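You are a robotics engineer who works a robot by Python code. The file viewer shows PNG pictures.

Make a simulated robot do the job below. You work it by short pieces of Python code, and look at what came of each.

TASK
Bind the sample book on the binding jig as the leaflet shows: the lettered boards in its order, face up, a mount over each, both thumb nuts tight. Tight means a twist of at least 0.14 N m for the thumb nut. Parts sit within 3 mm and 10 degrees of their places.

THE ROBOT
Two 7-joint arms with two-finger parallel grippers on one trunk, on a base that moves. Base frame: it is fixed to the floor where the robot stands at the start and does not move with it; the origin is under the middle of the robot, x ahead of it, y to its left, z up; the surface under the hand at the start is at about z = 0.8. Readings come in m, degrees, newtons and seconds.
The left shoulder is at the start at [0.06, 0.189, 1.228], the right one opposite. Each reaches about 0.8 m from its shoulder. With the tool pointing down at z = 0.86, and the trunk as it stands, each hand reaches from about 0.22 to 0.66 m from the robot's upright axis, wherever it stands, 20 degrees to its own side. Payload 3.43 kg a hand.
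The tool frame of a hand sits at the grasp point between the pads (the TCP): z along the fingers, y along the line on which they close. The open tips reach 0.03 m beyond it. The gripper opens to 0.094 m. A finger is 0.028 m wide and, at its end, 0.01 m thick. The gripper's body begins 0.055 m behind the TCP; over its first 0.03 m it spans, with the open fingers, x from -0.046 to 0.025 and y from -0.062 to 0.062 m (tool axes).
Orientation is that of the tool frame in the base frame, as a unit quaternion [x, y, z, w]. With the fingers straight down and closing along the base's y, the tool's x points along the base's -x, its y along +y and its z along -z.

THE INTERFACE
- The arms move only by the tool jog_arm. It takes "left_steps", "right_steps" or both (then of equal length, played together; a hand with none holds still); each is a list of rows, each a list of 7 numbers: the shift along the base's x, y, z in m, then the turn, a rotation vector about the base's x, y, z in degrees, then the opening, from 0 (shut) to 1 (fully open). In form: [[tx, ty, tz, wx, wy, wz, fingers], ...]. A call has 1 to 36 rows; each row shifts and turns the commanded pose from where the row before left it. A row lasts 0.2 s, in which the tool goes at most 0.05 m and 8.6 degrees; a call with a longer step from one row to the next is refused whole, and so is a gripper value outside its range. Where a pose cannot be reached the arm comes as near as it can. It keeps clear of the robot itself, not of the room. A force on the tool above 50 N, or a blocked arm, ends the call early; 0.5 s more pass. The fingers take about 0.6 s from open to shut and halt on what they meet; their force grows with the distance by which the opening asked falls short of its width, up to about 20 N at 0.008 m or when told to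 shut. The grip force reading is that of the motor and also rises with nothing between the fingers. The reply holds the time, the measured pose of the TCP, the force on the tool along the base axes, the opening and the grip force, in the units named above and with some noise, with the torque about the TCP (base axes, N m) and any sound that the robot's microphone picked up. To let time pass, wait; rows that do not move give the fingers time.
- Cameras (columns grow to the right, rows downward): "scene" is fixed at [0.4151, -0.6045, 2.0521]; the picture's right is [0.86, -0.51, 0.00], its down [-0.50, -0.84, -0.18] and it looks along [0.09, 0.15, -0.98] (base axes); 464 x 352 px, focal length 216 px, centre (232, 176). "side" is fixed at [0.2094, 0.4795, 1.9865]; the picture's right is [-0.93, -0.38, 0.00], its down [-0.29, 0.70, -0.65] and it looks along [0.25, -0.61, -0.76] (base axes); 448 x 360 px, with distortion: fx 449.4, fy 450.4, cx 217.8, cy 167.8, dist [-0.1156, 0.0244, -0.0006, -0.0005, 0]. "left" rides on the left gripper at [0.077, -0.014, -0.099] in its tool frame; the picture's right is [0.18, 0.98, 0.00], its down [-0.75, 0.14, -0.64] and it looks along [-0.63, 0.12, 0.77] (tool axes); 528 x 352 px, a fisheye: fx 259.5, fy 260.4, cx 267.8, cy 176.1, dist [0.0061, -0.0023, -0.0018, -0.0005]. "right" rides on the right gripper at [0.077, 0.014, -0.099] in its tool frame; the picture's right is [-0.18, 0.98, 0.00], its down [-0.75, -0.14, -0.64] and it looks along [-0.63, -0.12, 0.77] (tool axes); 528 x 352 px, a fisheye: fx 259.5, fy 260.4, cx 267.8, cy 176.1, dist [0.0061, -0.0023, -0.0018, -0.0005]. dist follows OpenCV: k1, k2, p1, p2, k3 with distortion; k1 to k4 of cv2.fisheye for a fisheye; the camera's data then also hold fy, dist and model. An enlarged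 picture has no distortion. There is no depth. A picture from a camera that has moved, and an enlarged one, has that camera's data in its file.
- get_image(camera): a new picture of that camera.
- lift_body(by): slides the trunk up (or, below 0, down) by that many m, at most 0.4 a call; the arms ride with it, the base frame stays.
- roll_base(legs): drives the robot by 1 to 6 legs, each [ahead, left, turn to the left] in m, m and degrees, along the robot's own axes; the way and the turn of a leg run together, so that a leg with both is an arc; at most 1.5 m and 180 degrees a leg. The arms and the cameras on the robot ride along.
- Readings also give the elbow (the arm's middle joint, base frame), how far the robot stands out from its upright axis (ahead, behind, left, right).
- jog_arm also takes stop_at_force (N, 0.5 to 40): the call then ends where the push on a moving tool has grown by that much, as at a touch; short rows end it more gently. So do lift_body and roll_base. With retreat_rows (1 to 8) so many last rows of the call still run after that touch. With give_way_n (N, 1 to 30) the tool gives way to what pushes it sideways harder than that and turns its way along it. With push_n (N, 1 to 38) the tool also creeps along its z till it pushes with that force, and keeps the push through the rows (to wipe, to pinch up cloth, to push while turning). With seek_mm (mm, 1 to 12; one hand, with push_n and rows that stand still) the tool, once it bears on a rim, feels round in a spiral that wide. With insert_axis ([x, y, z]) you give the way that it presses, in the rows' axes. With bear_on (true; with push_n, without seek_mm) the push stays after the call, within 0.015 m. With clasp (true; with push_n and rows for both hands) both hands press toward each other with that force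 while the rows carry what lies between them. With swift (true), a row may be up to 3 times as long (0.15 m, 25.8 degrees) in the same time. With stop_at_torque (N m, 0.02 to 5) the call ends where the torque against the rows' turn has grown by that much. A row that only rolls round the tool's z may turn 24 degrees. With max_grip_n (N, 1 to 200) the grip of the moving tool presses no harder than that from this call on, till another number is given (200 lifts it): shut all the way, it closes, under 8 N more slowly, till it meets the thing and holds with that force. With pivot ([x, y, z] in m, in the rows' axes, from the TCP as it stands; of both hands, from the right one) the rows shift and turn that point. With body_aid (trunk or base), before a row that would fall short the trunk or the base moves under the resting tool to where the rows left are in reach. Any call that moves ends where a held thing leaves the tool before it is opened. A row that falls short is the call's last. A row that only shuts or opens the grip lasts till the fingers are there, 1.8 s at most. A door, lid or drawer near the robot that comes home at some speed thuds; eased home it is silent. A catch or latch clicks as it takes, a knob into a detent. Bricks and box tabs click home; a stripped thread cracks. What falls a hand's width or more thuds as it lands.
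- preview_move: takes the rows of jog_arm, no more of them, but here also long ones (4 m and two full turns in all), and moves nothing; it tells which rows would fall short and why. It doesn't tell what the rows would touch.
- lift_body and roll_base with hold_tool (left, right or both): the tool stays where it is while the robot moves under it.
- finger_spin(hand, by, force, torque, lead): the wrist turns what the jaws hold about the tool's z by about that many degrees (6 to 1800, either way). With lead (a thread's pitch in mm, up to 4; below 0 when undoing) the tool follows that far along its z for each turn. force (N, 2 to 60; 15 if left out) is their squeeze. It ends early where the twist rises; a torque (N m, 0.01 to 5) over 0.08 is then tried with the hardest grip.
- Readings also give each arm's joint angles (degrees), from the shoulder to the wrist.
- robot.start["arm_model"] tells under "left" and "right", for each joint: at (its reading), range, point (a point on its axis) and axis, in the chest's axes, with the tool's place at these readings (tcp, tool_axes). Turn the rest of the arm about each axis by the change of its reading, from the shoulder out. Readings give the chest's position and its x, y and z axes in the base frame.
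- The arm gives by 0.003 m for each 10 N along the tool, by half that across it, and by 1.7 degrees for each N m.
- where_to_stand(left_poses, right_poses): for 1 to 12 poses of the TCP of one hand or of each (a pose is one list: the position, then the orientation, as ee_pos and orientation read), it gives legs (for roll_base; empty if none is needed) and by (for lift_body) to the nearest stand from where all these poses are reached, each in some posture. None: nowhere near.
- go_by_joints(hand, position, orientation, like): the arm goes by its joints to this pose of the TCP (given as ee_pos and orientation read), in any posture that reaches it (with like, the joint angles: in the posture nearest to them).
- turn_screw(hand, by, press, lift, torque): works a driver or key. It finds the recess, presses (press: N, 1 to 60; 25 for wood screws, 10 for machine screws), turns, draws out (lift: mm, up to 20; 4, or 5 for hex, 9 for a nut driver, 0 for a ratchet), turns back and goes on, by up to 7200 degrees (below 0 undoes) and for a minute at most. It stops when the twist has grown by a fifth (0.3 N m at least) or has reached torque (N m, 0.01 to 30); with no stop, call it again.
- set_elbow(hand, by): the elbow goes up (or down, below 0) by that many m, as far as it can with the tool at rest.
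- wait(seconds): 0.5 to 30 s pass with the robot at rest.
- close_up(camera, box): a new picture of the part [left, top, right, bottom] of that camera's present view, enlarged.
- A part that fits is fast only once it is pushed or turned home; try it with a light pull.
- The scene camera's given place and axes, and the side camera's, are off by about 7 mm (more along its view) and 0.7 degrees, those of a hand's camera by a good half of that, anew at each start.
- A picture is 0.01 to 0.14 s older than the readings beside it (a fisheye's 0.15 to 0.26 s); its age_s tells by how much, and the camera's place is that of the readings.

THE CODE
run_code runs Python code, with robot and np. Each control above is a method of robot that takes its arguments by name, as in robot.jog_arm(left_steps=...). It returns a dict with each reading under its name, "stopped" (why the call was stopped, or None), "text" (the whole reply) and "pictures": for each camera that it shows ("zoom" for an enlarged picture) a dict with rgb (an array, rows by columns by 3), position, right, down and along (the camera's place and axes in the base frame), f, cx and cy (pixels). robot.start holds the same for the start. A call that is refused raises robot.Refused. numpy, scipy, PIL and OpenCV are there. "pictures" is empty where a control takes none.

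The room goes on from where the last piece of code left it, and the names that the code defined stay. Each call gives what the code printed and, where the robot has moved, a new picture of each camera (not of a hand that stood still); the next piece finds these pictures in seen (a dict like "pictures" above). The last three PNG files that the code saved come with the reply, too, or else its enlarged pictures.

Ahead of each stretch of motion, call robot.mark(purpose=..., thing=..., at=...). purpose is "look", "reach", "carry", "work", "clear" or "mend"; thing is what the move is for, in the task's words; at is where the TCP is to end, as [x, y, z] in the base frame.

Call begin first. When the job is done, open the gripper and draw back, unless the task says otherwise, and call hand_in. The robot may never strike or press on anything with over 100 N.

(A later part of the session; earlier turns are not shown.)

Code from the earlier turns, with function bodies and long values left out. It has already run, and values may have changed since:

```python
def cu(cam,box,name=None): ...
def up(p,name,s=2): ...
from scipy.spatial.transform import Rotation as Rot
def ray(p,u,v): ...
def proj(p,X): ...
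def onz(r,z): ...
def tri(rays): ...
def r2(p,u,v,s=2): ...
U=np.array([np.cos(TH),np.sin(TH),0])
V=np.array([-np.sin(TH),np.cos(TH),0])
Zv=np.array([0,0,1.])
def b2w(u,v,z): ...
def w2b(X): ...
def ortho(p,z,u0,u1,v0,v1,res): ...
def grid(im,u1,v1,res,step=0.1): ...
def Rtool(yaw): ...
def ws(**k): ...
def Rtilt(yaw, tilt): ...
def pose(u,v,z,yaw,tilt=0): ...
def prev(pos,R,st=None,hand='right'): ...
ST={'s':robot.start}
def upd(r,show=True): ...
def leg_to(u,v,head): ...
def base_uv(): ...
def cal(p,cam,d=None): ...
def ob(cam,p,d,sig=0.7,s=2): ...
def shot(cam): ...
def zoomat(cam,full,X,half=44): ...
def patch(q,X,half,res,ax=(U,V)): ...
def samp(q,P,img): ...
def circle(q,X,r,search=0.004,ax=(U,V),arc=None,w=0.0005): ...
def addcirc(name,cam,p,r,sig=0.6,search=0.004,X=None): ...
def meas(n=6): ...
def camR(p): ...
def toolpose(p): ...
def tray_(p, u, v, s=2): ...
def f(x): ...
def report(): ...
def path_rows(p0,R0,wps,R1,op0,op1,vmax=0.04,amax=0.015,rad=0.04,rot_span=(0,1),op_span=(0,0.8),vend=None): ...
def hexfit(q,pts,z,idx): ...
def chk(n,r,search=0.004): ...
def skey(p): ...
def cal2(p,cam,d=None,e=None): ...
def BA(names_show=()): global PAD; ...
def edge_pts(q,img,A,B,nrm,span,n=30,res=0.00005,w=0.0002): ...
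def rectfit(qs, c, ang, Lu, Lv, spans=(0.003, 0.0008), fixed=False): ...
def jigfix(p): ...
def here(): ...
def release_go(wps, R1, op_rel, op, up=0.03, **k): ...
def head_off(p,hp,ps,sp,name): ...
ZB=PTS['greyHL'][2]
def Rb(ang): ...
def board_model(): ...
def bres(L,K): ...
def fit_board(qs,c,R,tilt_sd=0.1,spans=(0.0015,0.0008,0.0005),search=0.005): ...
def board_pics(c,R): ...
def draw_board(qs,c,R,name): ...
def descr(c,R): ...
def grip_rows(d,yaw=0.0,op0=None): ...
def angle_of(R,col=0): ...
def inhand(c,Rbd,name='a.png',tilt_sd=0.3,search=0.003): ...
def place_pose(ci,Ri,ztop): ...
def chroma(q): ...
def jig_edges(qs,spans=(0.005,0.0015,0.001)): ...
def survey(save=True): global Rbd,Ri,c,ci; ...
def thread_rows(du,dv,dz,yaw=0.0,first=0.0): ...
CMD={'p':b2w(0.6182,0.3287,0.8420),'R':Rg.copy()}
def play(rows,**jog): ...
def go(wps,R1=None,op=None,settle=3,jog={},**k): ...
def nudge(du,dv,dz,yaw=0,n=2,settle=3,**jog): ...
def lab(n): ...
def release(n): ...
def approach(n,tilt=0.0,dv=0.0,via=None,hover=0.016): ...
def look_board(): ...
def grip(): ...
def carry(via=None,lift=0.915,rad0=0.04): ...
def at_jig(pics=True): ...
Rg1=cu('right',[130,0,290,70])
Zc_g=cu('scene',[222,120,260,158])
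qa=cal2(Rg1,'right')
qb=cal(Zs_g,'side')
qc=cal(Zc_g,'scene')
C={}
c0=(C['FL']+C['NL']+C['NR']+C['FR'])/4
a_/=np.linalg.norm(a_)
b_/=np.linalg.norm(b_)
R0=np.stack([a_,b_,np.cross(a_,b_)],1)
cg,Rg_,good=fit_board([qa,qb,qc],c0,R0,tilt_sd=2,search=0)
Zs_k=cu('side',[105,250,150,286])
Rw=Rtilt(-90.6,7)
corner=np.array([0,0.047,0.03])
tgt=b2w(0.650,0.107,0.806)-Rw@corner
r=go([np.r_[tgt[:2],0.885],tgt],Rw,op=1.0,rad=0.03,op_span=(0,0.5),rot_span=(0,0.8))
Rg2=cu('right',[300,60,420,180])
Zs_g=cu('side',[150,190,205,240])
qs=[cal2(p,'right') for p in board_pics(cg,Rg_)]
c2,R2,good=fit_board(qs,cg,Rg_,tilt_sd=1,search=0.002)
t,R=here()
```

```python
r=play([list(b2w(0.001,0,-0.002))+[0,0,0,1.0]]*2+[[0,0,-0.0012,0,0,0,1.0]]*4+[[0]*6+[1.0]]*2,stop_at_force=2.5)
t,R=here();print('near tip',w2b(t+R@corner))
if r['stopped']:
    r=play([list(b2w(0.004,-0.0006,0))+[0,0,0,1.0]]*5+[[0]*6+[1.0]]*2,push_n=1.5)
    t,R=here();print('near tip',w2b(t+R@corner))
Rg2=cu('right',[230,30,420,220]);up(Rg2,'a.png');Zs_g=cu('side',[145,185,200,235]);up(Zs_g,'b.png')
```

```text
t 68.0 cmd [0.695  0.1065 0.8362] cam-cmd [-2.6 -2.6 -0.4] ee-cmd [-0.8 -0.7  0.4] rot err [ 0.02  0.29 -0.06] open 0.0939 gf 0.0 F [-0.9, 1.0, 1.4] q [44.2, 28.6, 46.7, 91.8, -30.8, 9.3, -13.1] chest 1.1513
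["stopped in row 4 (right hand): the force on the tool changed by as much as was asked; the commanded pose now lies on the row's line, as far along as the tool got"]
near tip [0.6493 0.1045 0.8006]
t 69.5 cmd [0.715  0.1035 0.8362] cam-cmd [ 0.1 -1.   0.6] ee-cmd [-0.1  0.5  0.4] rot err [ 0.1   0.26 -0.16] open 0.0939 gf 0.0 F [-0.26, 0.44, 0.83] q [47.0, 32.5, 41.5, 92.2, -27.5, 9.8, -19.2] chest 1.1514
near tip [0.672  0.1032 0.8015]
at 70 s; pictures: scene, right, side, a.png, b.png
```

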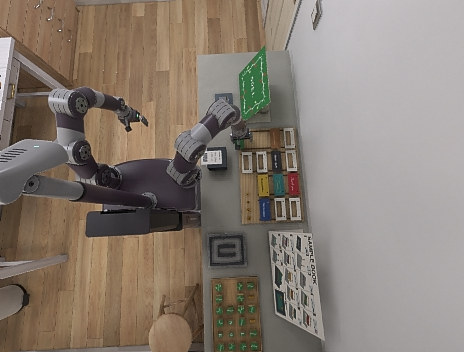

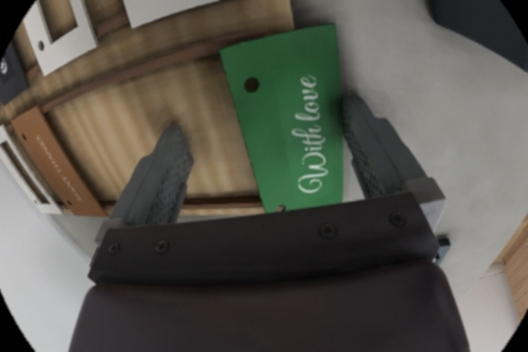

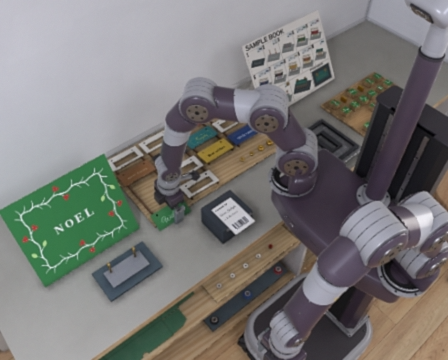

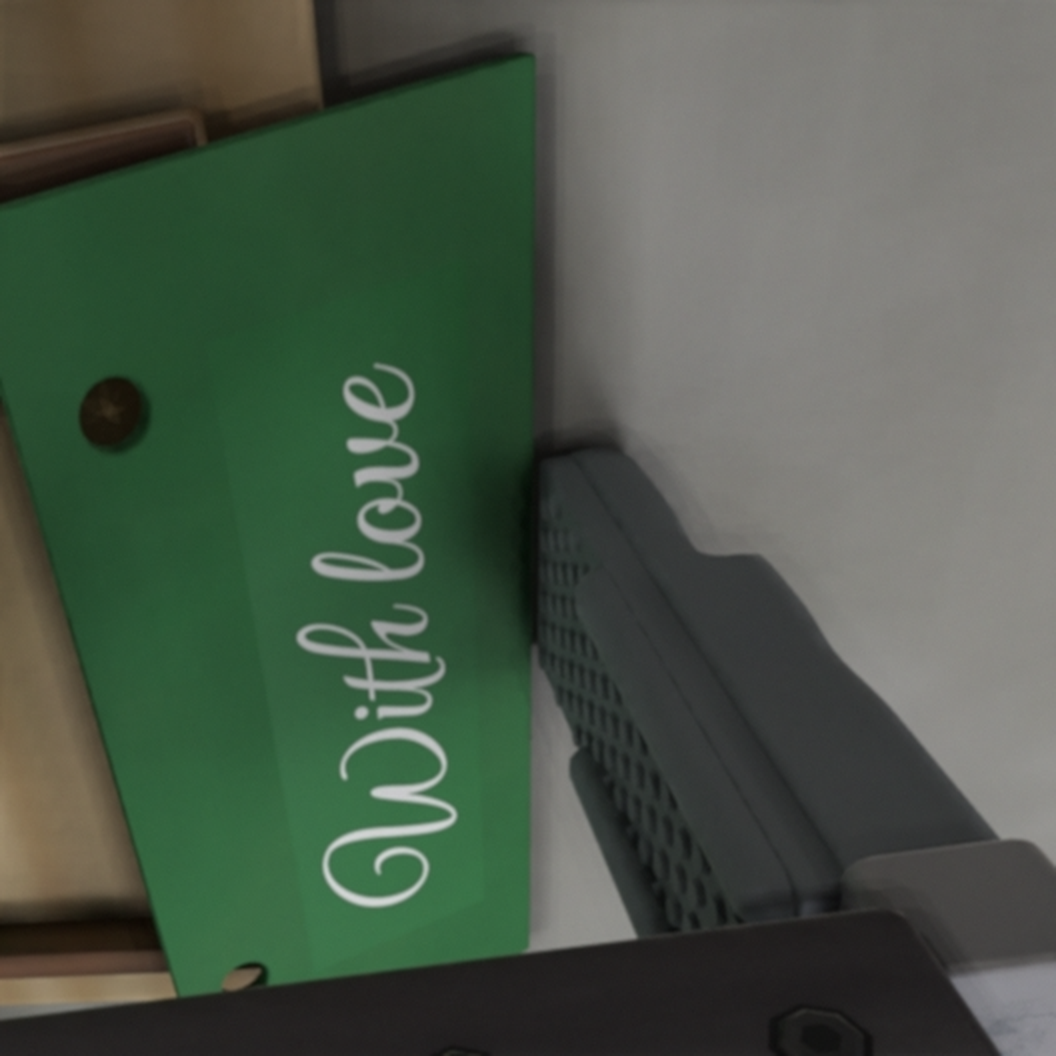

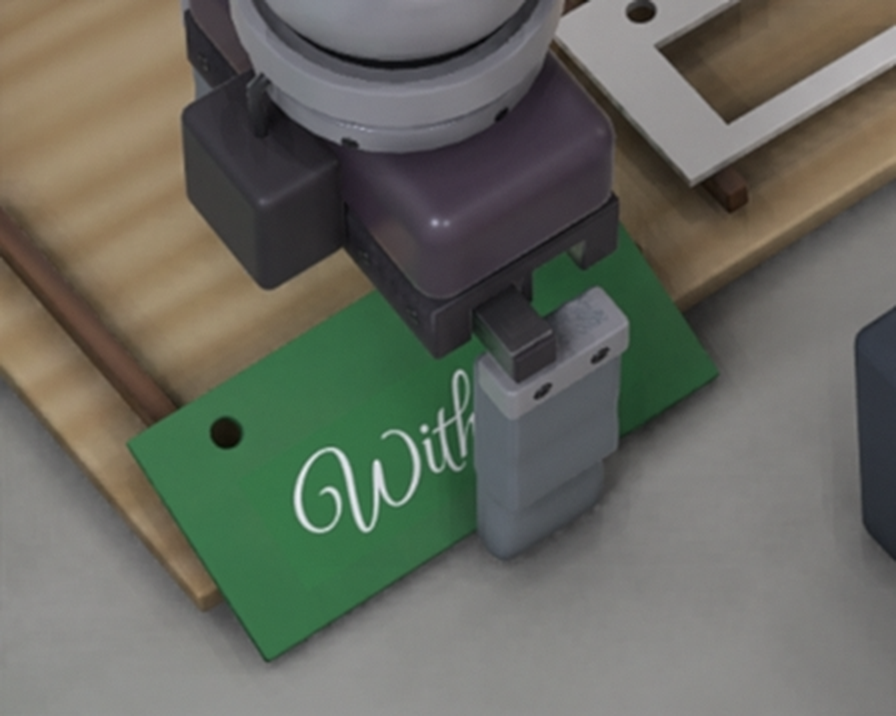

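```python
st=[(3.5,-0.5,0.2),(3.5,-0.5,0.6),(2.5,-0.3,2.5),(2,-0.3,3),(2,-0.3,2.5),(3,-0.3,1.2),(5,-0.4,0),(5,-0.4,0),(4,0,0)]
r=play([list(b2w(*s)/1000)+[0,0,0,1.0] for s in st]+[[0]*6+[1.0]]*3,stop_at_force=4)
t,R=here();print('near tip',w2b(t+R@corner))
Zs_g=cu('side',[140,178,195,228]);up(Zs_g,'b.png')
c0=b2w((t+R@corner)@U+0.029,0.106,ZB);qs=[cal2(p,'right') for p in board_pics(c0,Rb(0))];c2,R2,good=fit_board(qs,c0,Rb(0),tilt_sd=1);print(descr(c2,R2),good);draw_board(qs,c2,R2,'c.png')
```

```text
t 70.5 cmd [0.7455 0.1005 0.8367] cam-cmd [-30.4   0.8   0.1] ee-cmd [-28.3   2.1  -0.1] rot err [-0.02  0.16 -0.2 ] open 0.0931 gf 0.1 F [0.6, -2.5, 5.6] q [47.1, 32.4, 41.7, 91.9, -28.0, 10.0, -18.7] chest 1.1502
["stopped in row 2 (right hand): the force on the tool changed by as much as was asked; the commanded pose now lies on the row's line, as far along as the tool got"]
near tip [0.672  0.102  0.8014]
uvz [0.697  0.1108 0.823 ] ang -0.72 slope u -0.95 v -1.83 [(15, 28), (2, 9), (1, 14), (5, 30), (8, 30)]
at 70 s; pictures: scene, side, b.png, c.png
```

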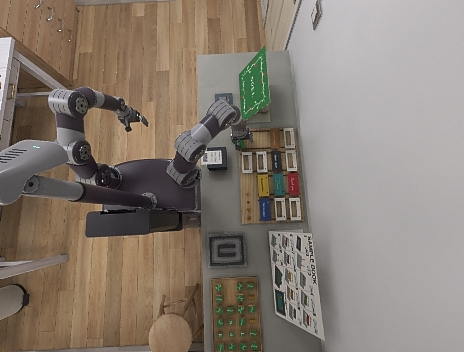

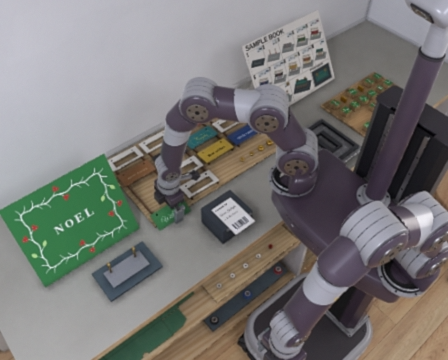

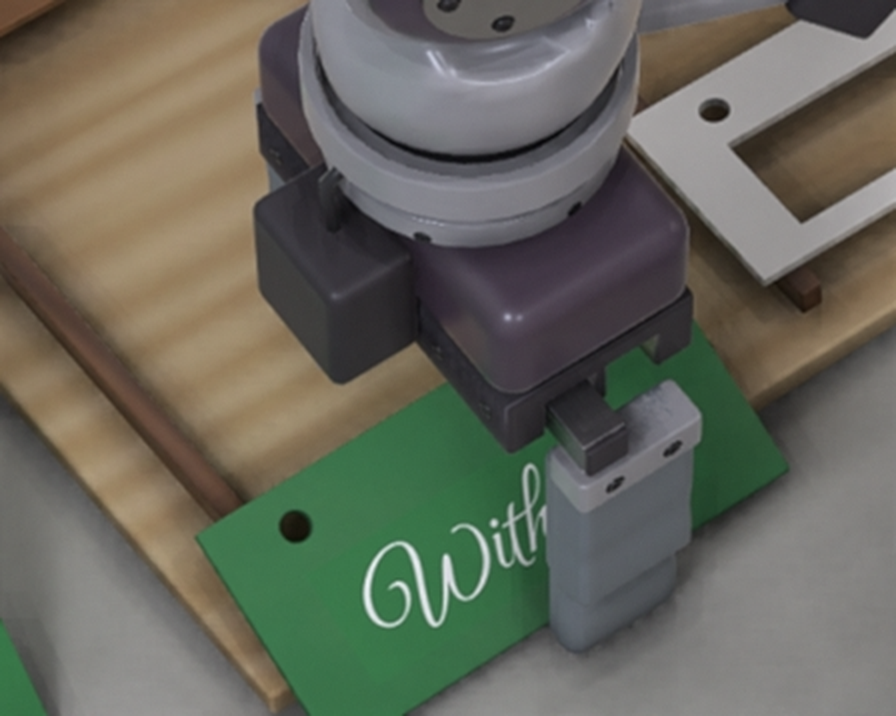

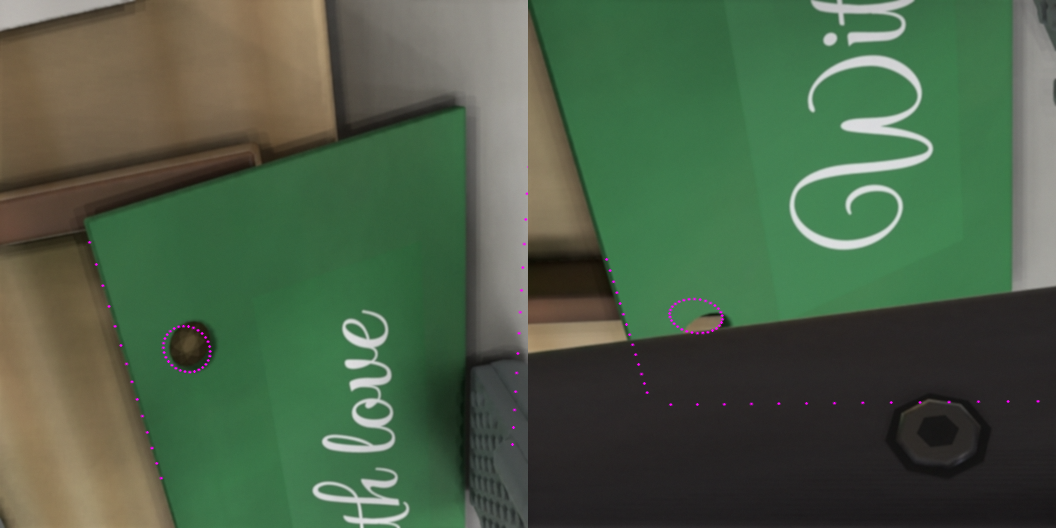

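```python
def reanchor():
    t,R=here();CMD['p']=(t+np.array(ST['s']['right_ee_pos']))/2;print('anchor',w2b(CMD['p']))
reanchor()
r=play([list(b2w(0.0025,-0.0004,0.0003))+[0,0,0,1.0]]*3+[[0]*6+[1.0]]*2,push_n=1.0);reanchor()
t,R=here();print('near tip',w2b(t+R@corner))
st=[(1.0,-0.2,2.0),(2,-0.3,2.5),(2,-0.3,2.5),(2,-0.3,2.0),(3,-0.3,0.5),(5,-0.4,0),(5,-0.4,0),(4,0,0)]
if (t+R@corner)@U<0.6825:
    r=play([list(b2w(*s)/1000)+[0,0,0,1.0] for s in st]+[[0]*6+[1.0]]*3,stop_at_force=5)
    if r['stopped']: reanchor()
t,R=here();print('near tip',w2b(t+R@corner))
Zs_g=cu('side',[140,178,195,228]);up(Zs_g,'b.png')
c0=b2w((t+R@corner)@U+0.029,0.106,ZB);qs=[cal2(p,'right') for p in board_pics(c0,Rb(0))];c2,R2,good=fit_board(qs,c0,Rb(0),tilt_sd=1);print(descr(c2,R2),good);draw_board(qs,c2,R2,'c.png')
```

```text
anchor [0.7161 0.102  0.8367]
t 71.6 cmd [0.7236 0.1008 0.8376] cam-cmd [-0.1  0.3 -0.7] ee-cmd [-1.1  2.1  0.6] rot err [ 0.08 -0.07 -0.33] open 0.0941 gf 0.1 F [-0.07, 0.12, 0.07] q [48.0, 33.3, 40.4, 92.0, -27.2, 10.2, -20.4] chest 1.1501
anchor [0.723  0.102  0.8375]
near tip [0.6806 0.1019 0.8013]
t 73.4 cmd [0.747  0.0998 0.8465] cam-cmd [-17.    0.8   0.5] ee-cmd [-15.5   0.8  -0.5] rot err [ 0.01  0.06 -0.18] open 0.0941 gf 0.0 F [0.3, -0.1, -0.1] q [49.1, 33.7, 37.2, 93.7, -24.1, 11.1, -24.6] chest 1.1501
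["stopped in row 6 (right hand): the force on the tool changed by as much as was asked; the commanded pose now lies on the row's line, as far along as the tool got"]
anchor [0.7308 0.1006 0.8465]
near tip [0.687  0.1012 0.8116]
uvz [0.7178 0.1032 0.8172] ang 0.57 slope u -0.24 v 0.83 [(0, 28), (2, 28), (6, 14), (3, 30), (0, 30)]
at 73 s; pictures: scene, right, side, b.png, c.png
```

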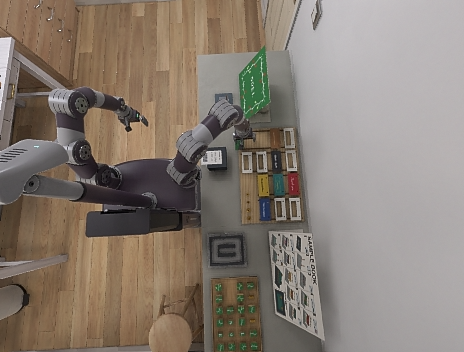

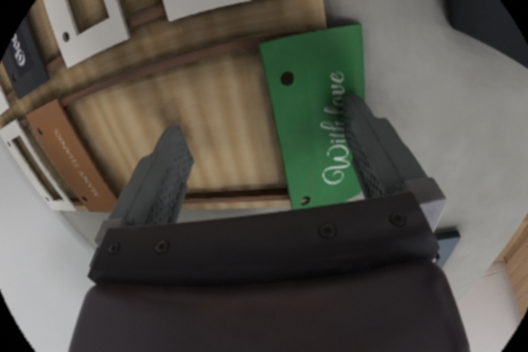

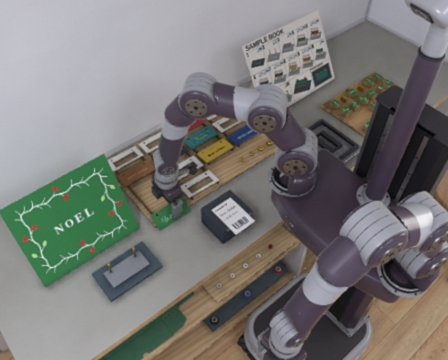

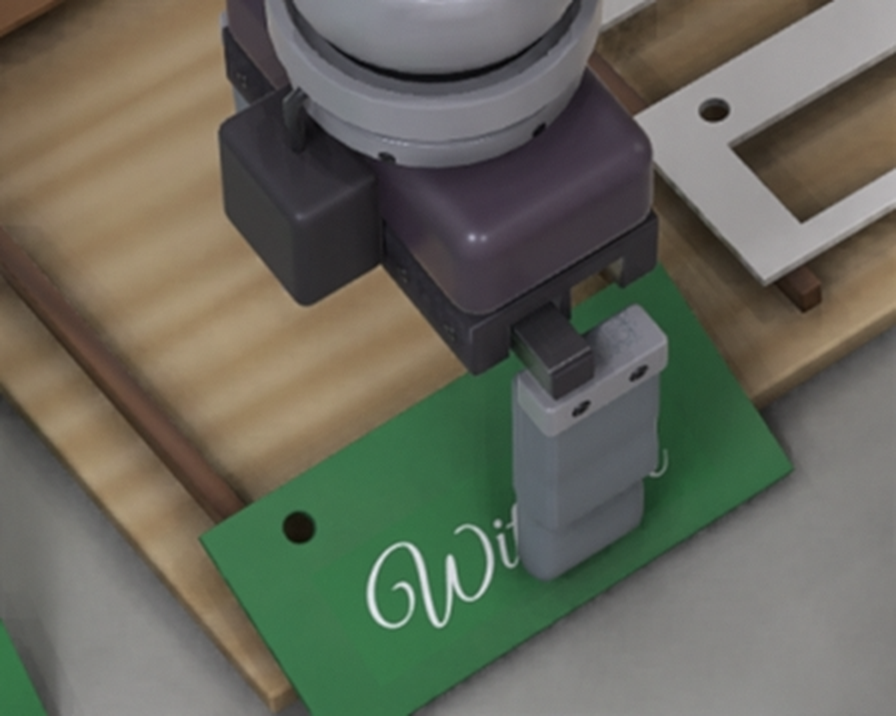

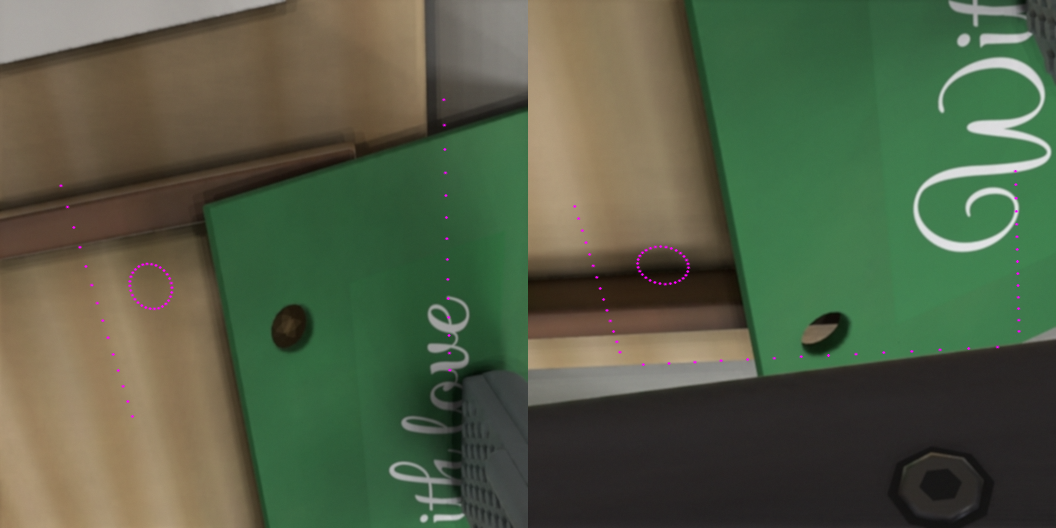

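```python
R0=Rot.from_rotvec(-V*np.radians(27)).as_matrix()@Rb(-0.01);c0=b2w(0.697,0.111,0.815)
qs=[cal2(p,'right') for p in board_pics(c0,R0)]+[cal(Zs_g,'side')];c2,R2,good=fit_board(qs,c0,R0,tilt_sd=3,spans=(0.002,0.0015,0.0008,0.0005),search=0.004);print(descr(c2,R2),good);draw_board(qs[:2],c2,R2,'c.png')
print('near',w2b(c2-R2[:,0]*0.029),'far',w2b(c2+R2[:,0]*0.029),'right end',w2b(c2-R2[:,1]*0.062))
```

```text
uvz [0.6974 0.1109 0.8161] ang -0.46 slope u 27.95 v 0.13 [(36, 56), (21, 46), (8, 25), (51, 60), (24, 60)]
near [0.6721 0.1111 0.802 ] far [0.7227 0.1107 0.8303] right end [0.697  0.0489 0.816 ]
at 73 s; pictures: c.png
```

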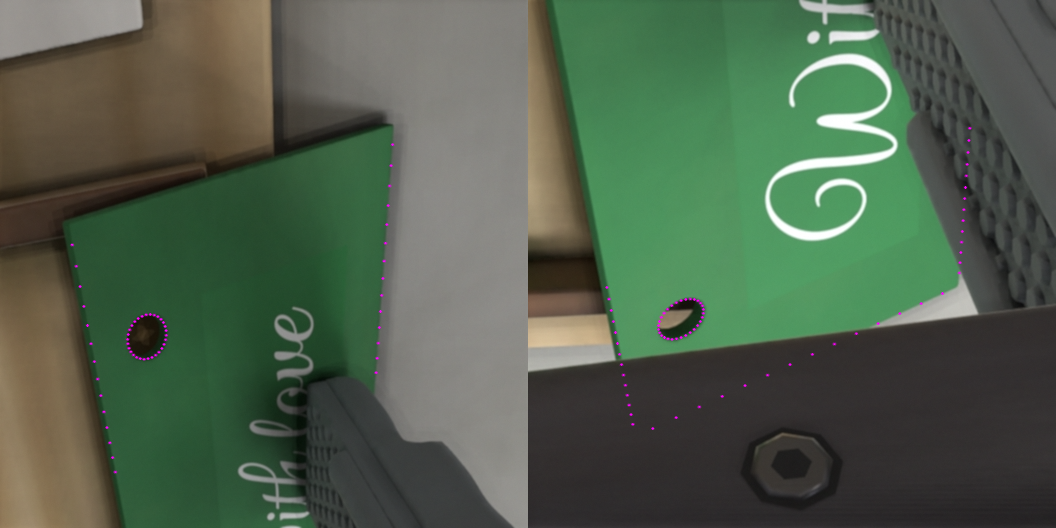

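```python
CMD['R']=Rw.copy();op=0.056/0.094;cn=np.array([0,0.028,0.03]);cf=np.array([0,-0.028,0.03])
tgt=b2w(0.662,0.104,0.829)-Rw@cn;p=CMD['p'];print(w2b(tgt),w2b(tgt+Rw@cf))
robot.mark(purpose='mend',thing='green lettered board',at=list(map(float,tgt+b2w(0.005,0,-0.017))))
r=go([np.r_[(p-U*0.012)[:2],tgt[2]],tgt],Rw,op=op,rad=0.008,op_span=(0.45,1.0),amax=0.006,vmax=0.012)
t,R=here();print('near',w2b(t+R@cn),'far',w2b(t+R@cf))
qs=[cal2(p,'right') for p in board_pics(c2,R2)];c3,R3,good=fit_board(qs,c2,R2,tilt_sd=1,search=0.003);print(descr(c3,R3),good)
off=(c3+R3[:,0]*0.029-(t+R@cf));print('far edge - far tip',w2b(off)*1000)
if 0.002<off@U<0.008:
    dz=(ZB+(c3-c2)[2]-(t+R@cf)[2])*1000-0.5
    r=play([list(b2w(0.005/6,0,dz/6000))+[0,0,0,op]]*6+[[0]*6+[op]]*3,stop_at_force=2.5)
    if r['stopped']: reanchor()
    t,R=here();print('near',w2b(t+R@cn),'far',w2b(t+R@cf))
Zs_g=cu('side',[140,178,195,228]);up(Zs_g,'b.png')
c0=b2w(0.6987,0.111,ZB);qs=[cal2(p,'right') for p in board_pics(c0,Rb(0))];c3,R3,good=fit_board(qs,c0,Rb(0),tilt_sd=2);print(descr(c3,R3),good);draw_board(qs,c3,R3,'c.png')
```

```text
[0.6861 0.1037 0.8622] [0.7176 0.1034 0.8358]
t 75.3 cmd [0.6861 0.1037 0.8622] cam-cmd [ 0.3 -1.9 -0. ] ee-cmd [ 0.  -0.   0.1] rot err [0.02 0.02 0.04] open 0.056 gf 0.0 F [-0.13, 0.11, -0.04] q [43.4, 24.1, 44.9, 97.0, -29.8, 10.5, -13.5] chest 1.1501
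near [0.6622 0.1021 0.829 ] far [0.7178 0.1016 0.8358]
uvz [0.6961 0.1094 0.815 ] ang -0.49 slope u 25.91 v 0.22 [(28, 28), (28, 28), (14, 14), (24, 30), (25, 30)]
far edge - far tip [ 4.0945  7.6281 -7.671 ]
t 77.1 cmd [0.6911 0.1037 0.8469] cam-cmd [-1.   0.1 -0.6] ee-cmd [-0.8  0.4  0.6] rot err [-0.04 -0.02  0.05] open 0.0559 gf 0.0 F [0.3, 0.0, 1.4] q [43.9, 26.2, 46.7, 93.8, -31.6, 9.8, -12.2] chest 1.1501
["stopped in row 6 (right hand): the force on the tool changed by as much as was asked; the commanded pose now lies on the row's line, as far along as the tool got"]
anchor [0.6902 0.1039 0.8469]
near [0.666  0.1041 0.8131] far [0.7216 0.1035 0.82  ]
uvz [0.6938 0.1103 0.8156] ang -0.22 slope u 7.07 v 0.07 [(27, 28), (14, 14), (14, 14), (26, 30), (27, 30)]
at 77 s; pictures: scene, right, side, b.png, c.png
```

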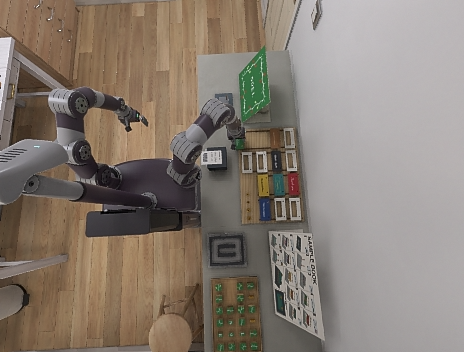

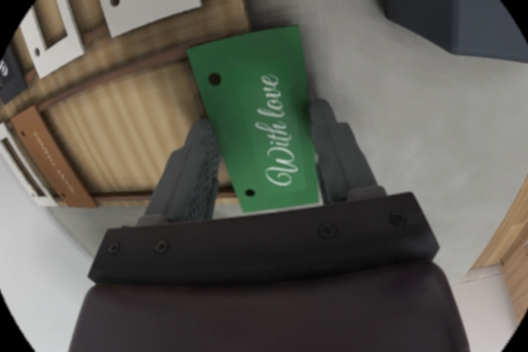

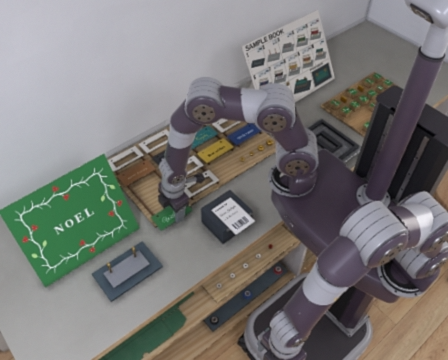

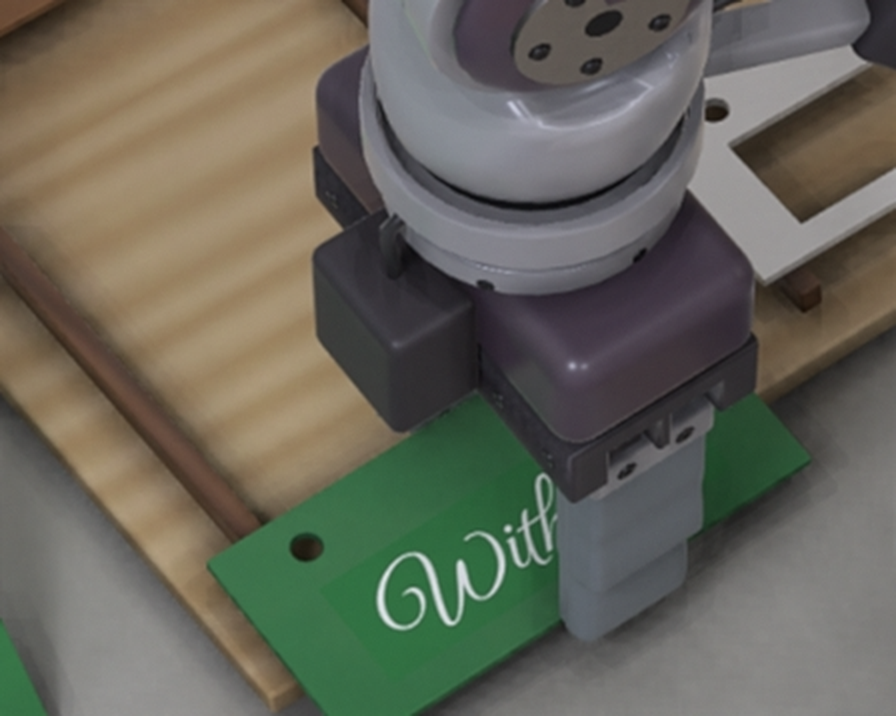

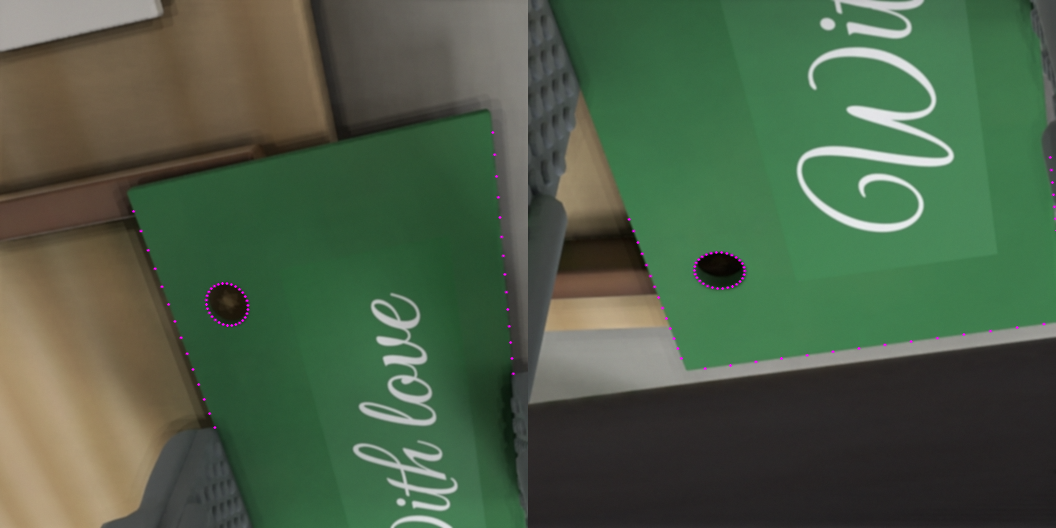

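```python
op=0.049/0.094;sl=np.tan(np.radians(7))
robot.mark(purpose='mend',thing='green lettered board',at=list(map(float,CMD['p']+b2w(0.022,-0.003,0.0027))))
r=play([[0]*6+[op]]+[list(b2w(0.002,-0.0004,0.002*sl))+[0,0,0,op]]*3+[[0]*6+[op]]*3,push_n=2.0);reanchor()
def refit(c0,R0,name='c.png',sd=3,search=0.005):
    qs=[cal2(p,'right') for p in board_pics(c0,R0)];c,R,good=fit_board(qs,c0,R0,tilt_sd=sd,search=search);print(descr(c,R),good);draw_board(qs,c,R,name);return c,R
c4,R4=refit(c3+U*0.003,R3)
if (c4-c3)@U>0.003:
    r=play([list(b2w(0.004,-0.0005,0.004*sl))+[0,0,0,op]]*4+[[0]*6+[op]]*3,push_n=2.0);reanchor()
    c4,R4=refit(c4+U*0.015+Zv*0.002,R4)
Zs_g=cu('side',[140,178,195,228]);up(Zs_g,'b.png')
```

```text
t 78.8 cmd [0.6962 0.1027 0.8476] cam-cmd [ 1.2 -0.4 -0.6] ee-cmd [ 1.4  0.7 -1.7] rot err [-0.2   0.02 -0.02] open 0.0485 gf 0.2 F [0.07, -0.06, 0.21] q [44.8, 27.6, 45.1, 93.8, -30.7, 9.9, -14.1] chest 1.1501
anchor [0.6975 0.1029 0.8465]
uvz [0.6957 0.1115 0.8149] ang -0.22 slope u 6.79 v 0.89 [(27, 28), (16, 28), (12, 14), (5, 30), (6, 30)]
at 79 s; pictures: scene, right, side, c.png, b.png
```

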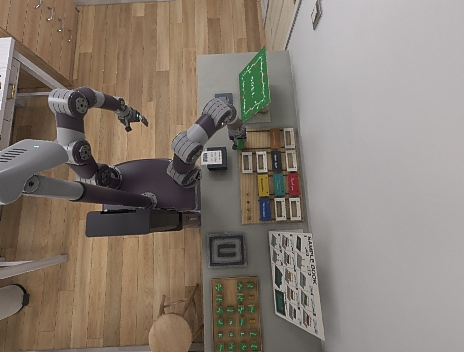

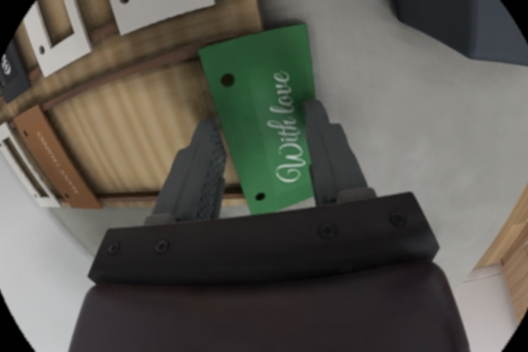

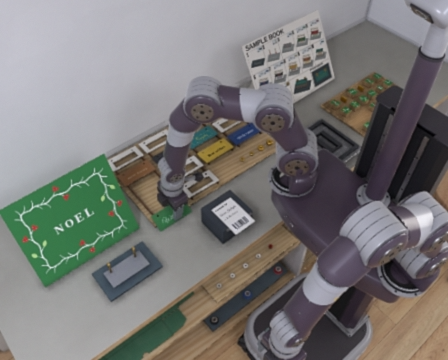

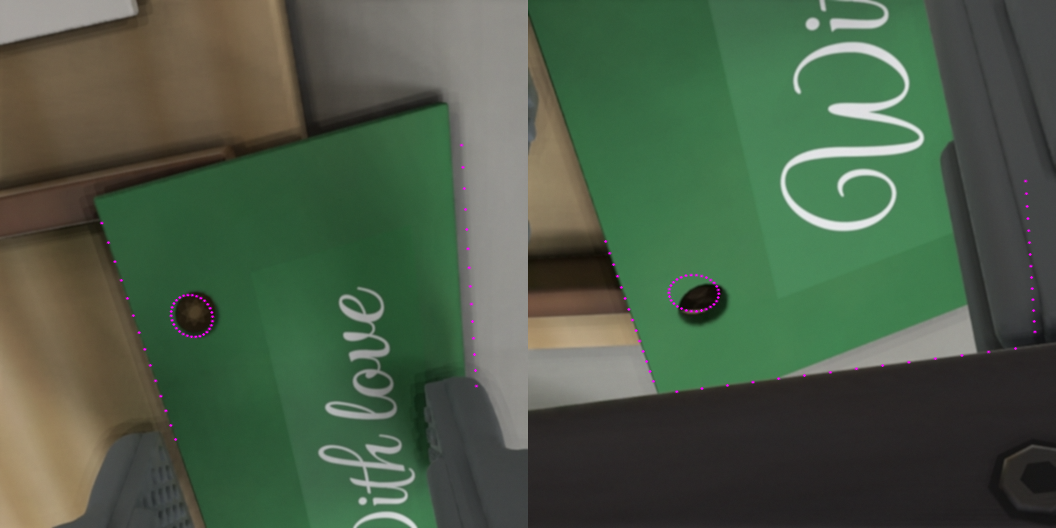

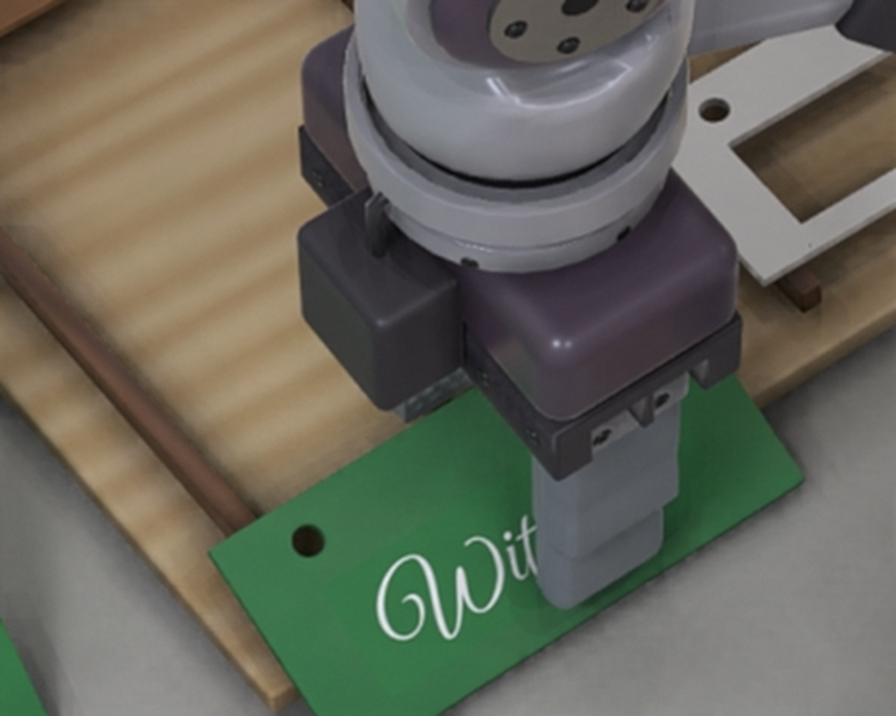

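```python
R0=Rot.from_rotvec(-V*np.radians(23)).as_matrix()@Rb(-0.005)
qs=[cal2(p,'right') for p in board_pics(b2w(0.693,0.1105,0.8135),R0)]+[cal(Zs_g,'side')]
c2,R2,good=fit_board(qs,b2w(0.693,0.1105,0.8135),R0,tilt_sd=3,spans=(0.002,0.0015,0.0008,0.0005),search=0.004);print(descr(c2,R2),good);draw_board(qs[:2],c2,R2,'c.png')
print('near',w2b(c2-R2[:,0]*0.029),'far',w2b(c2+R2[:,0]*0.029),'right end',w2b(c2-R2[:,1]*0.062))
t,R=here();print('near tip',w2b(t+R@[0,0.0243,0.03]),'far tip',w2b(t+R@[0,-0.0243,0.03]))
```

```text
uvz [0.695  0.1101 0.8134] ang -0.50 slope u 24.80 v -0.06 [(39, 56), (25, 44), (13, 24), (49, 60), (17, 60)]
near [0.6689 0.1103 0.8009] far [0.7212 0.1098 0.826 ] right end [0.6945 0.0481 0.8135]
near tip [0.6769 0.1025 0.8143] far tip [0.7252 0.102  0.8202]
at 79 s; pictures: c.png
```

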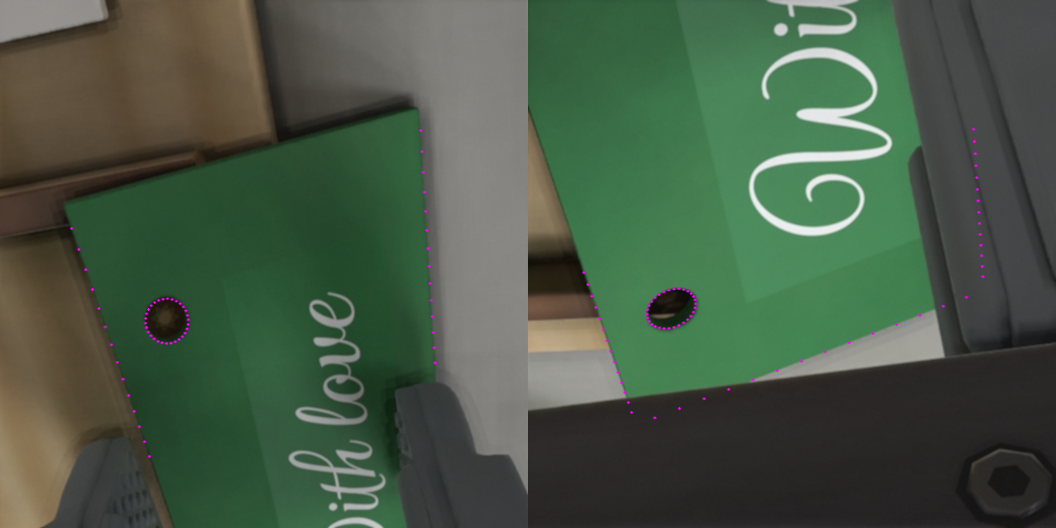

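```python
Rw=Rtilt(-90.7,11);op=0.053/0.094;cn=np.array([0,0.0265,0.03]);cf=np.array([0,-0.0265,0.03])
tgt=b2w(0.7105,0.104,0.8305)-Rw@cf;p=CMD['p'];print(w2b(tgt),w2b(tgt+Rw@cn))
robot.mark(purpose='mend',thing='green lettered board',at=list(map(float,tgt-Zv*0.012)))
r=go([p+Zv*0.013,tgt],Rw,op=op,rad=0.005,op_span=(0.3,1.0),rot_span=(0.3,1),amax=0.005,vmax=0.01,settle=1)
r=play([list(b2w(0.0002,0,-0.002))+[0,0,0,op]]*6+[[0,0,-0.0006,0,0,0,op]]*2+[[0]*6+[op]]*3,stop_at_force=2.5)
if r['stopped']: reanchor();robot.wait(seconds=0.5)
t,R=here();print('near',w2b(t+R@cn),'far',w2b(t+R@cf))
c3,R3=refit(b2w(0.695,0.110,ZB),Rb(-0.008))
Zs_g=cu('side',[140,178,195,228]);up(Zs_g,'b.png')
```

```text
[0.6788 0.1043 0.8549] [0.6585 0.1046 0.8204]
t 80.2 cmd [0.6788 0.1043 0.8549] cam-cmd [-0.3 -0.3  0.4] ee-cmd [-1.3  1.  -0.2] rot err [-0.02 -0.29  0.12] open 0.0539 gf 0.0 F [0.5, 0.0, -0.3] q [40.1, 14.1, 63.0, 86.6, -44.5, 12.4, 3.9] chest 1.1501
t 82.5 cmd [0.68   0.1043 0.8424] cam-cmd [ 0.2 -2.   0.3] ee-cmd [ 0.7 -0.3 -0.3] rot err [-0.16 -0.32  0.13] open 0.054 gf 0.1 F [-0.2, -0.3, -1.0] q [40.5, 15.2, 65.4, 83.6, -46.2, 12.0, 5.1] chest 1.1501
["stopped in row 9 (right hand): the force on the tool changed by as much as was asked; the commanded pose now lies on the row's line, as far along as the tool got"]
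anchor [0.6804 0.1032 0.8424]
near [0.6601 0.1025 0.8081] far [0.7121 0.102  0.8185]
uvz [0.6905 0.1093 0.8179] ang -0.78 slope u 0.12 v -0.30 [(27, 28), (14, 14), (5, 14), (24, 30), (28, 30)]
at 83 s; pictures: scene, right, side, c.png, b.png
```

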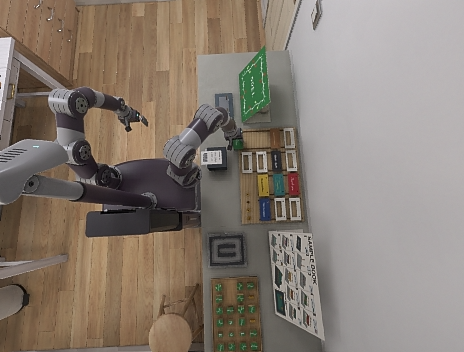

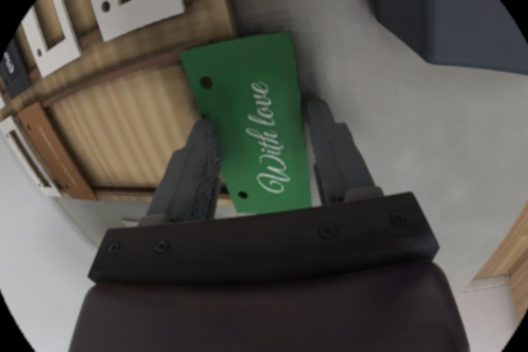

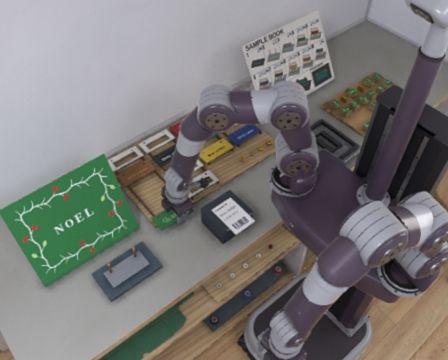

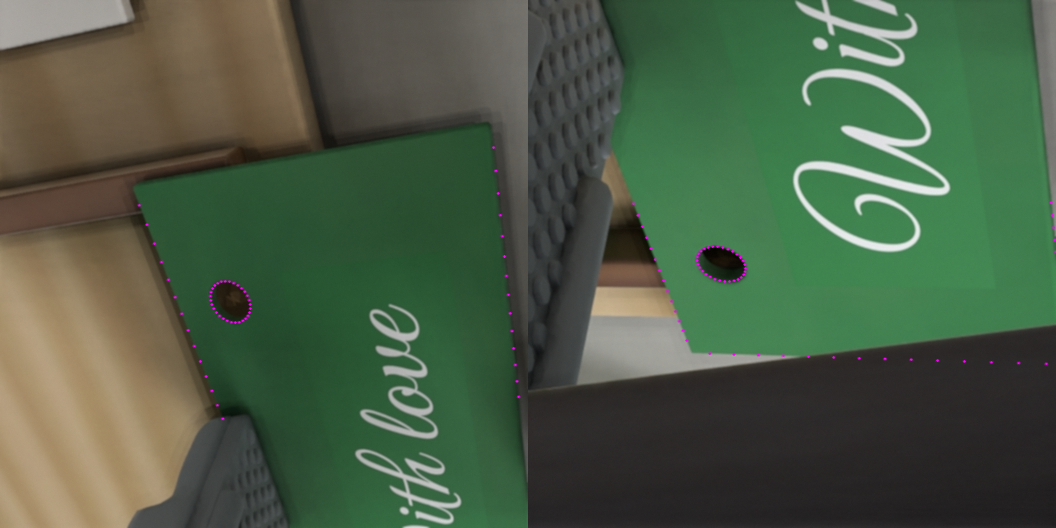

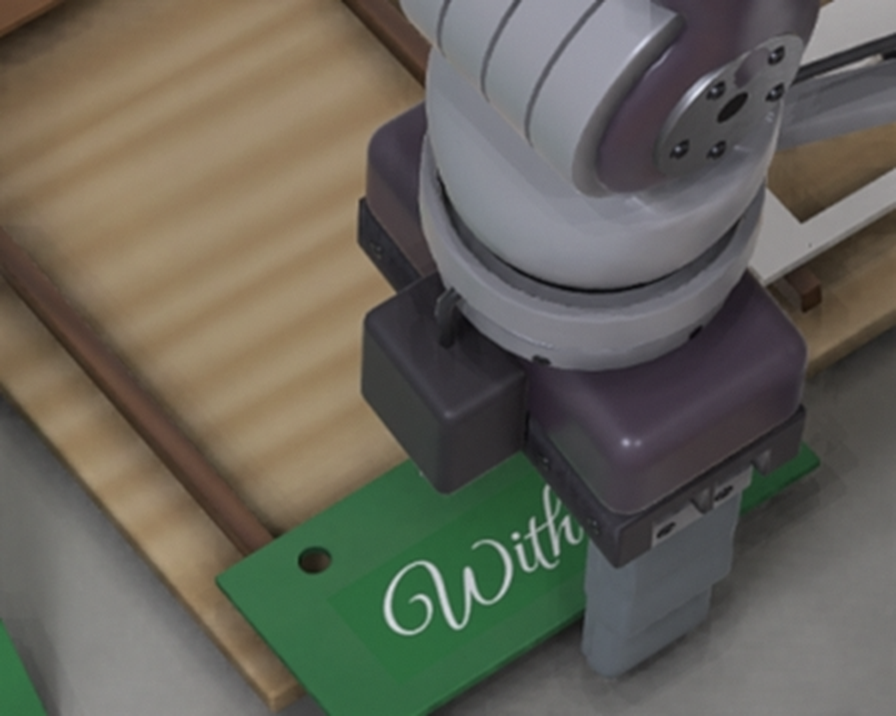

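```python
op=0.050/0.094
robot.mark(purpose='mend',thing='green lettered board',at=list(map(float,CMD['p']+b2w(0.027,-0.002,0.0005))))
r=play([list(b2w(0.001,0,0.0005))+[0,0,0,op]]+[list(b2w(0.026/7,-0.0003,0))+[0,0,0,op]]*7+[[0]*6+[op]]*3,stop_at_force=6)
if r['stopped']: reanchor();robot.wait(seconds=0.5)
t,R=here();cn=np.array([0,0.025,0.03]);print('near',w2b(t+R@cn))
c3,R3=refit(b2w((t+R@cn)@U+0.0275,0.108,ZB),Rb(-0.008))
Zs_g=cu('side',[140,178,195,228]);up(Zs_g,'b.png')
```

```text
t 85.7 cmd [0.7074 0.1011 0.8429] cam-cmd [-1.1  0.7  0.9] ee-cmd [1.4 1.3 0.2] rot err [-0.19 -0.21  0.2 ] open 0.0496 gf 0.0 F [0.14, -0.15, 0.28] q [44.3, 20.7, 58.5, 84.3, -43.7, 11.8, -1.1] chest 1.1501
near [0.6876 0.1019 0.8096]
uvz [0.7155 0.1087 0.8184] ang -0.37 slope u 0.55 v -0.11 [(27, 28), (23, 28), (3, 14), (25, 30), (30, 30)]
at 86 s; pictures: scene, right, side, c.png, b.png
```

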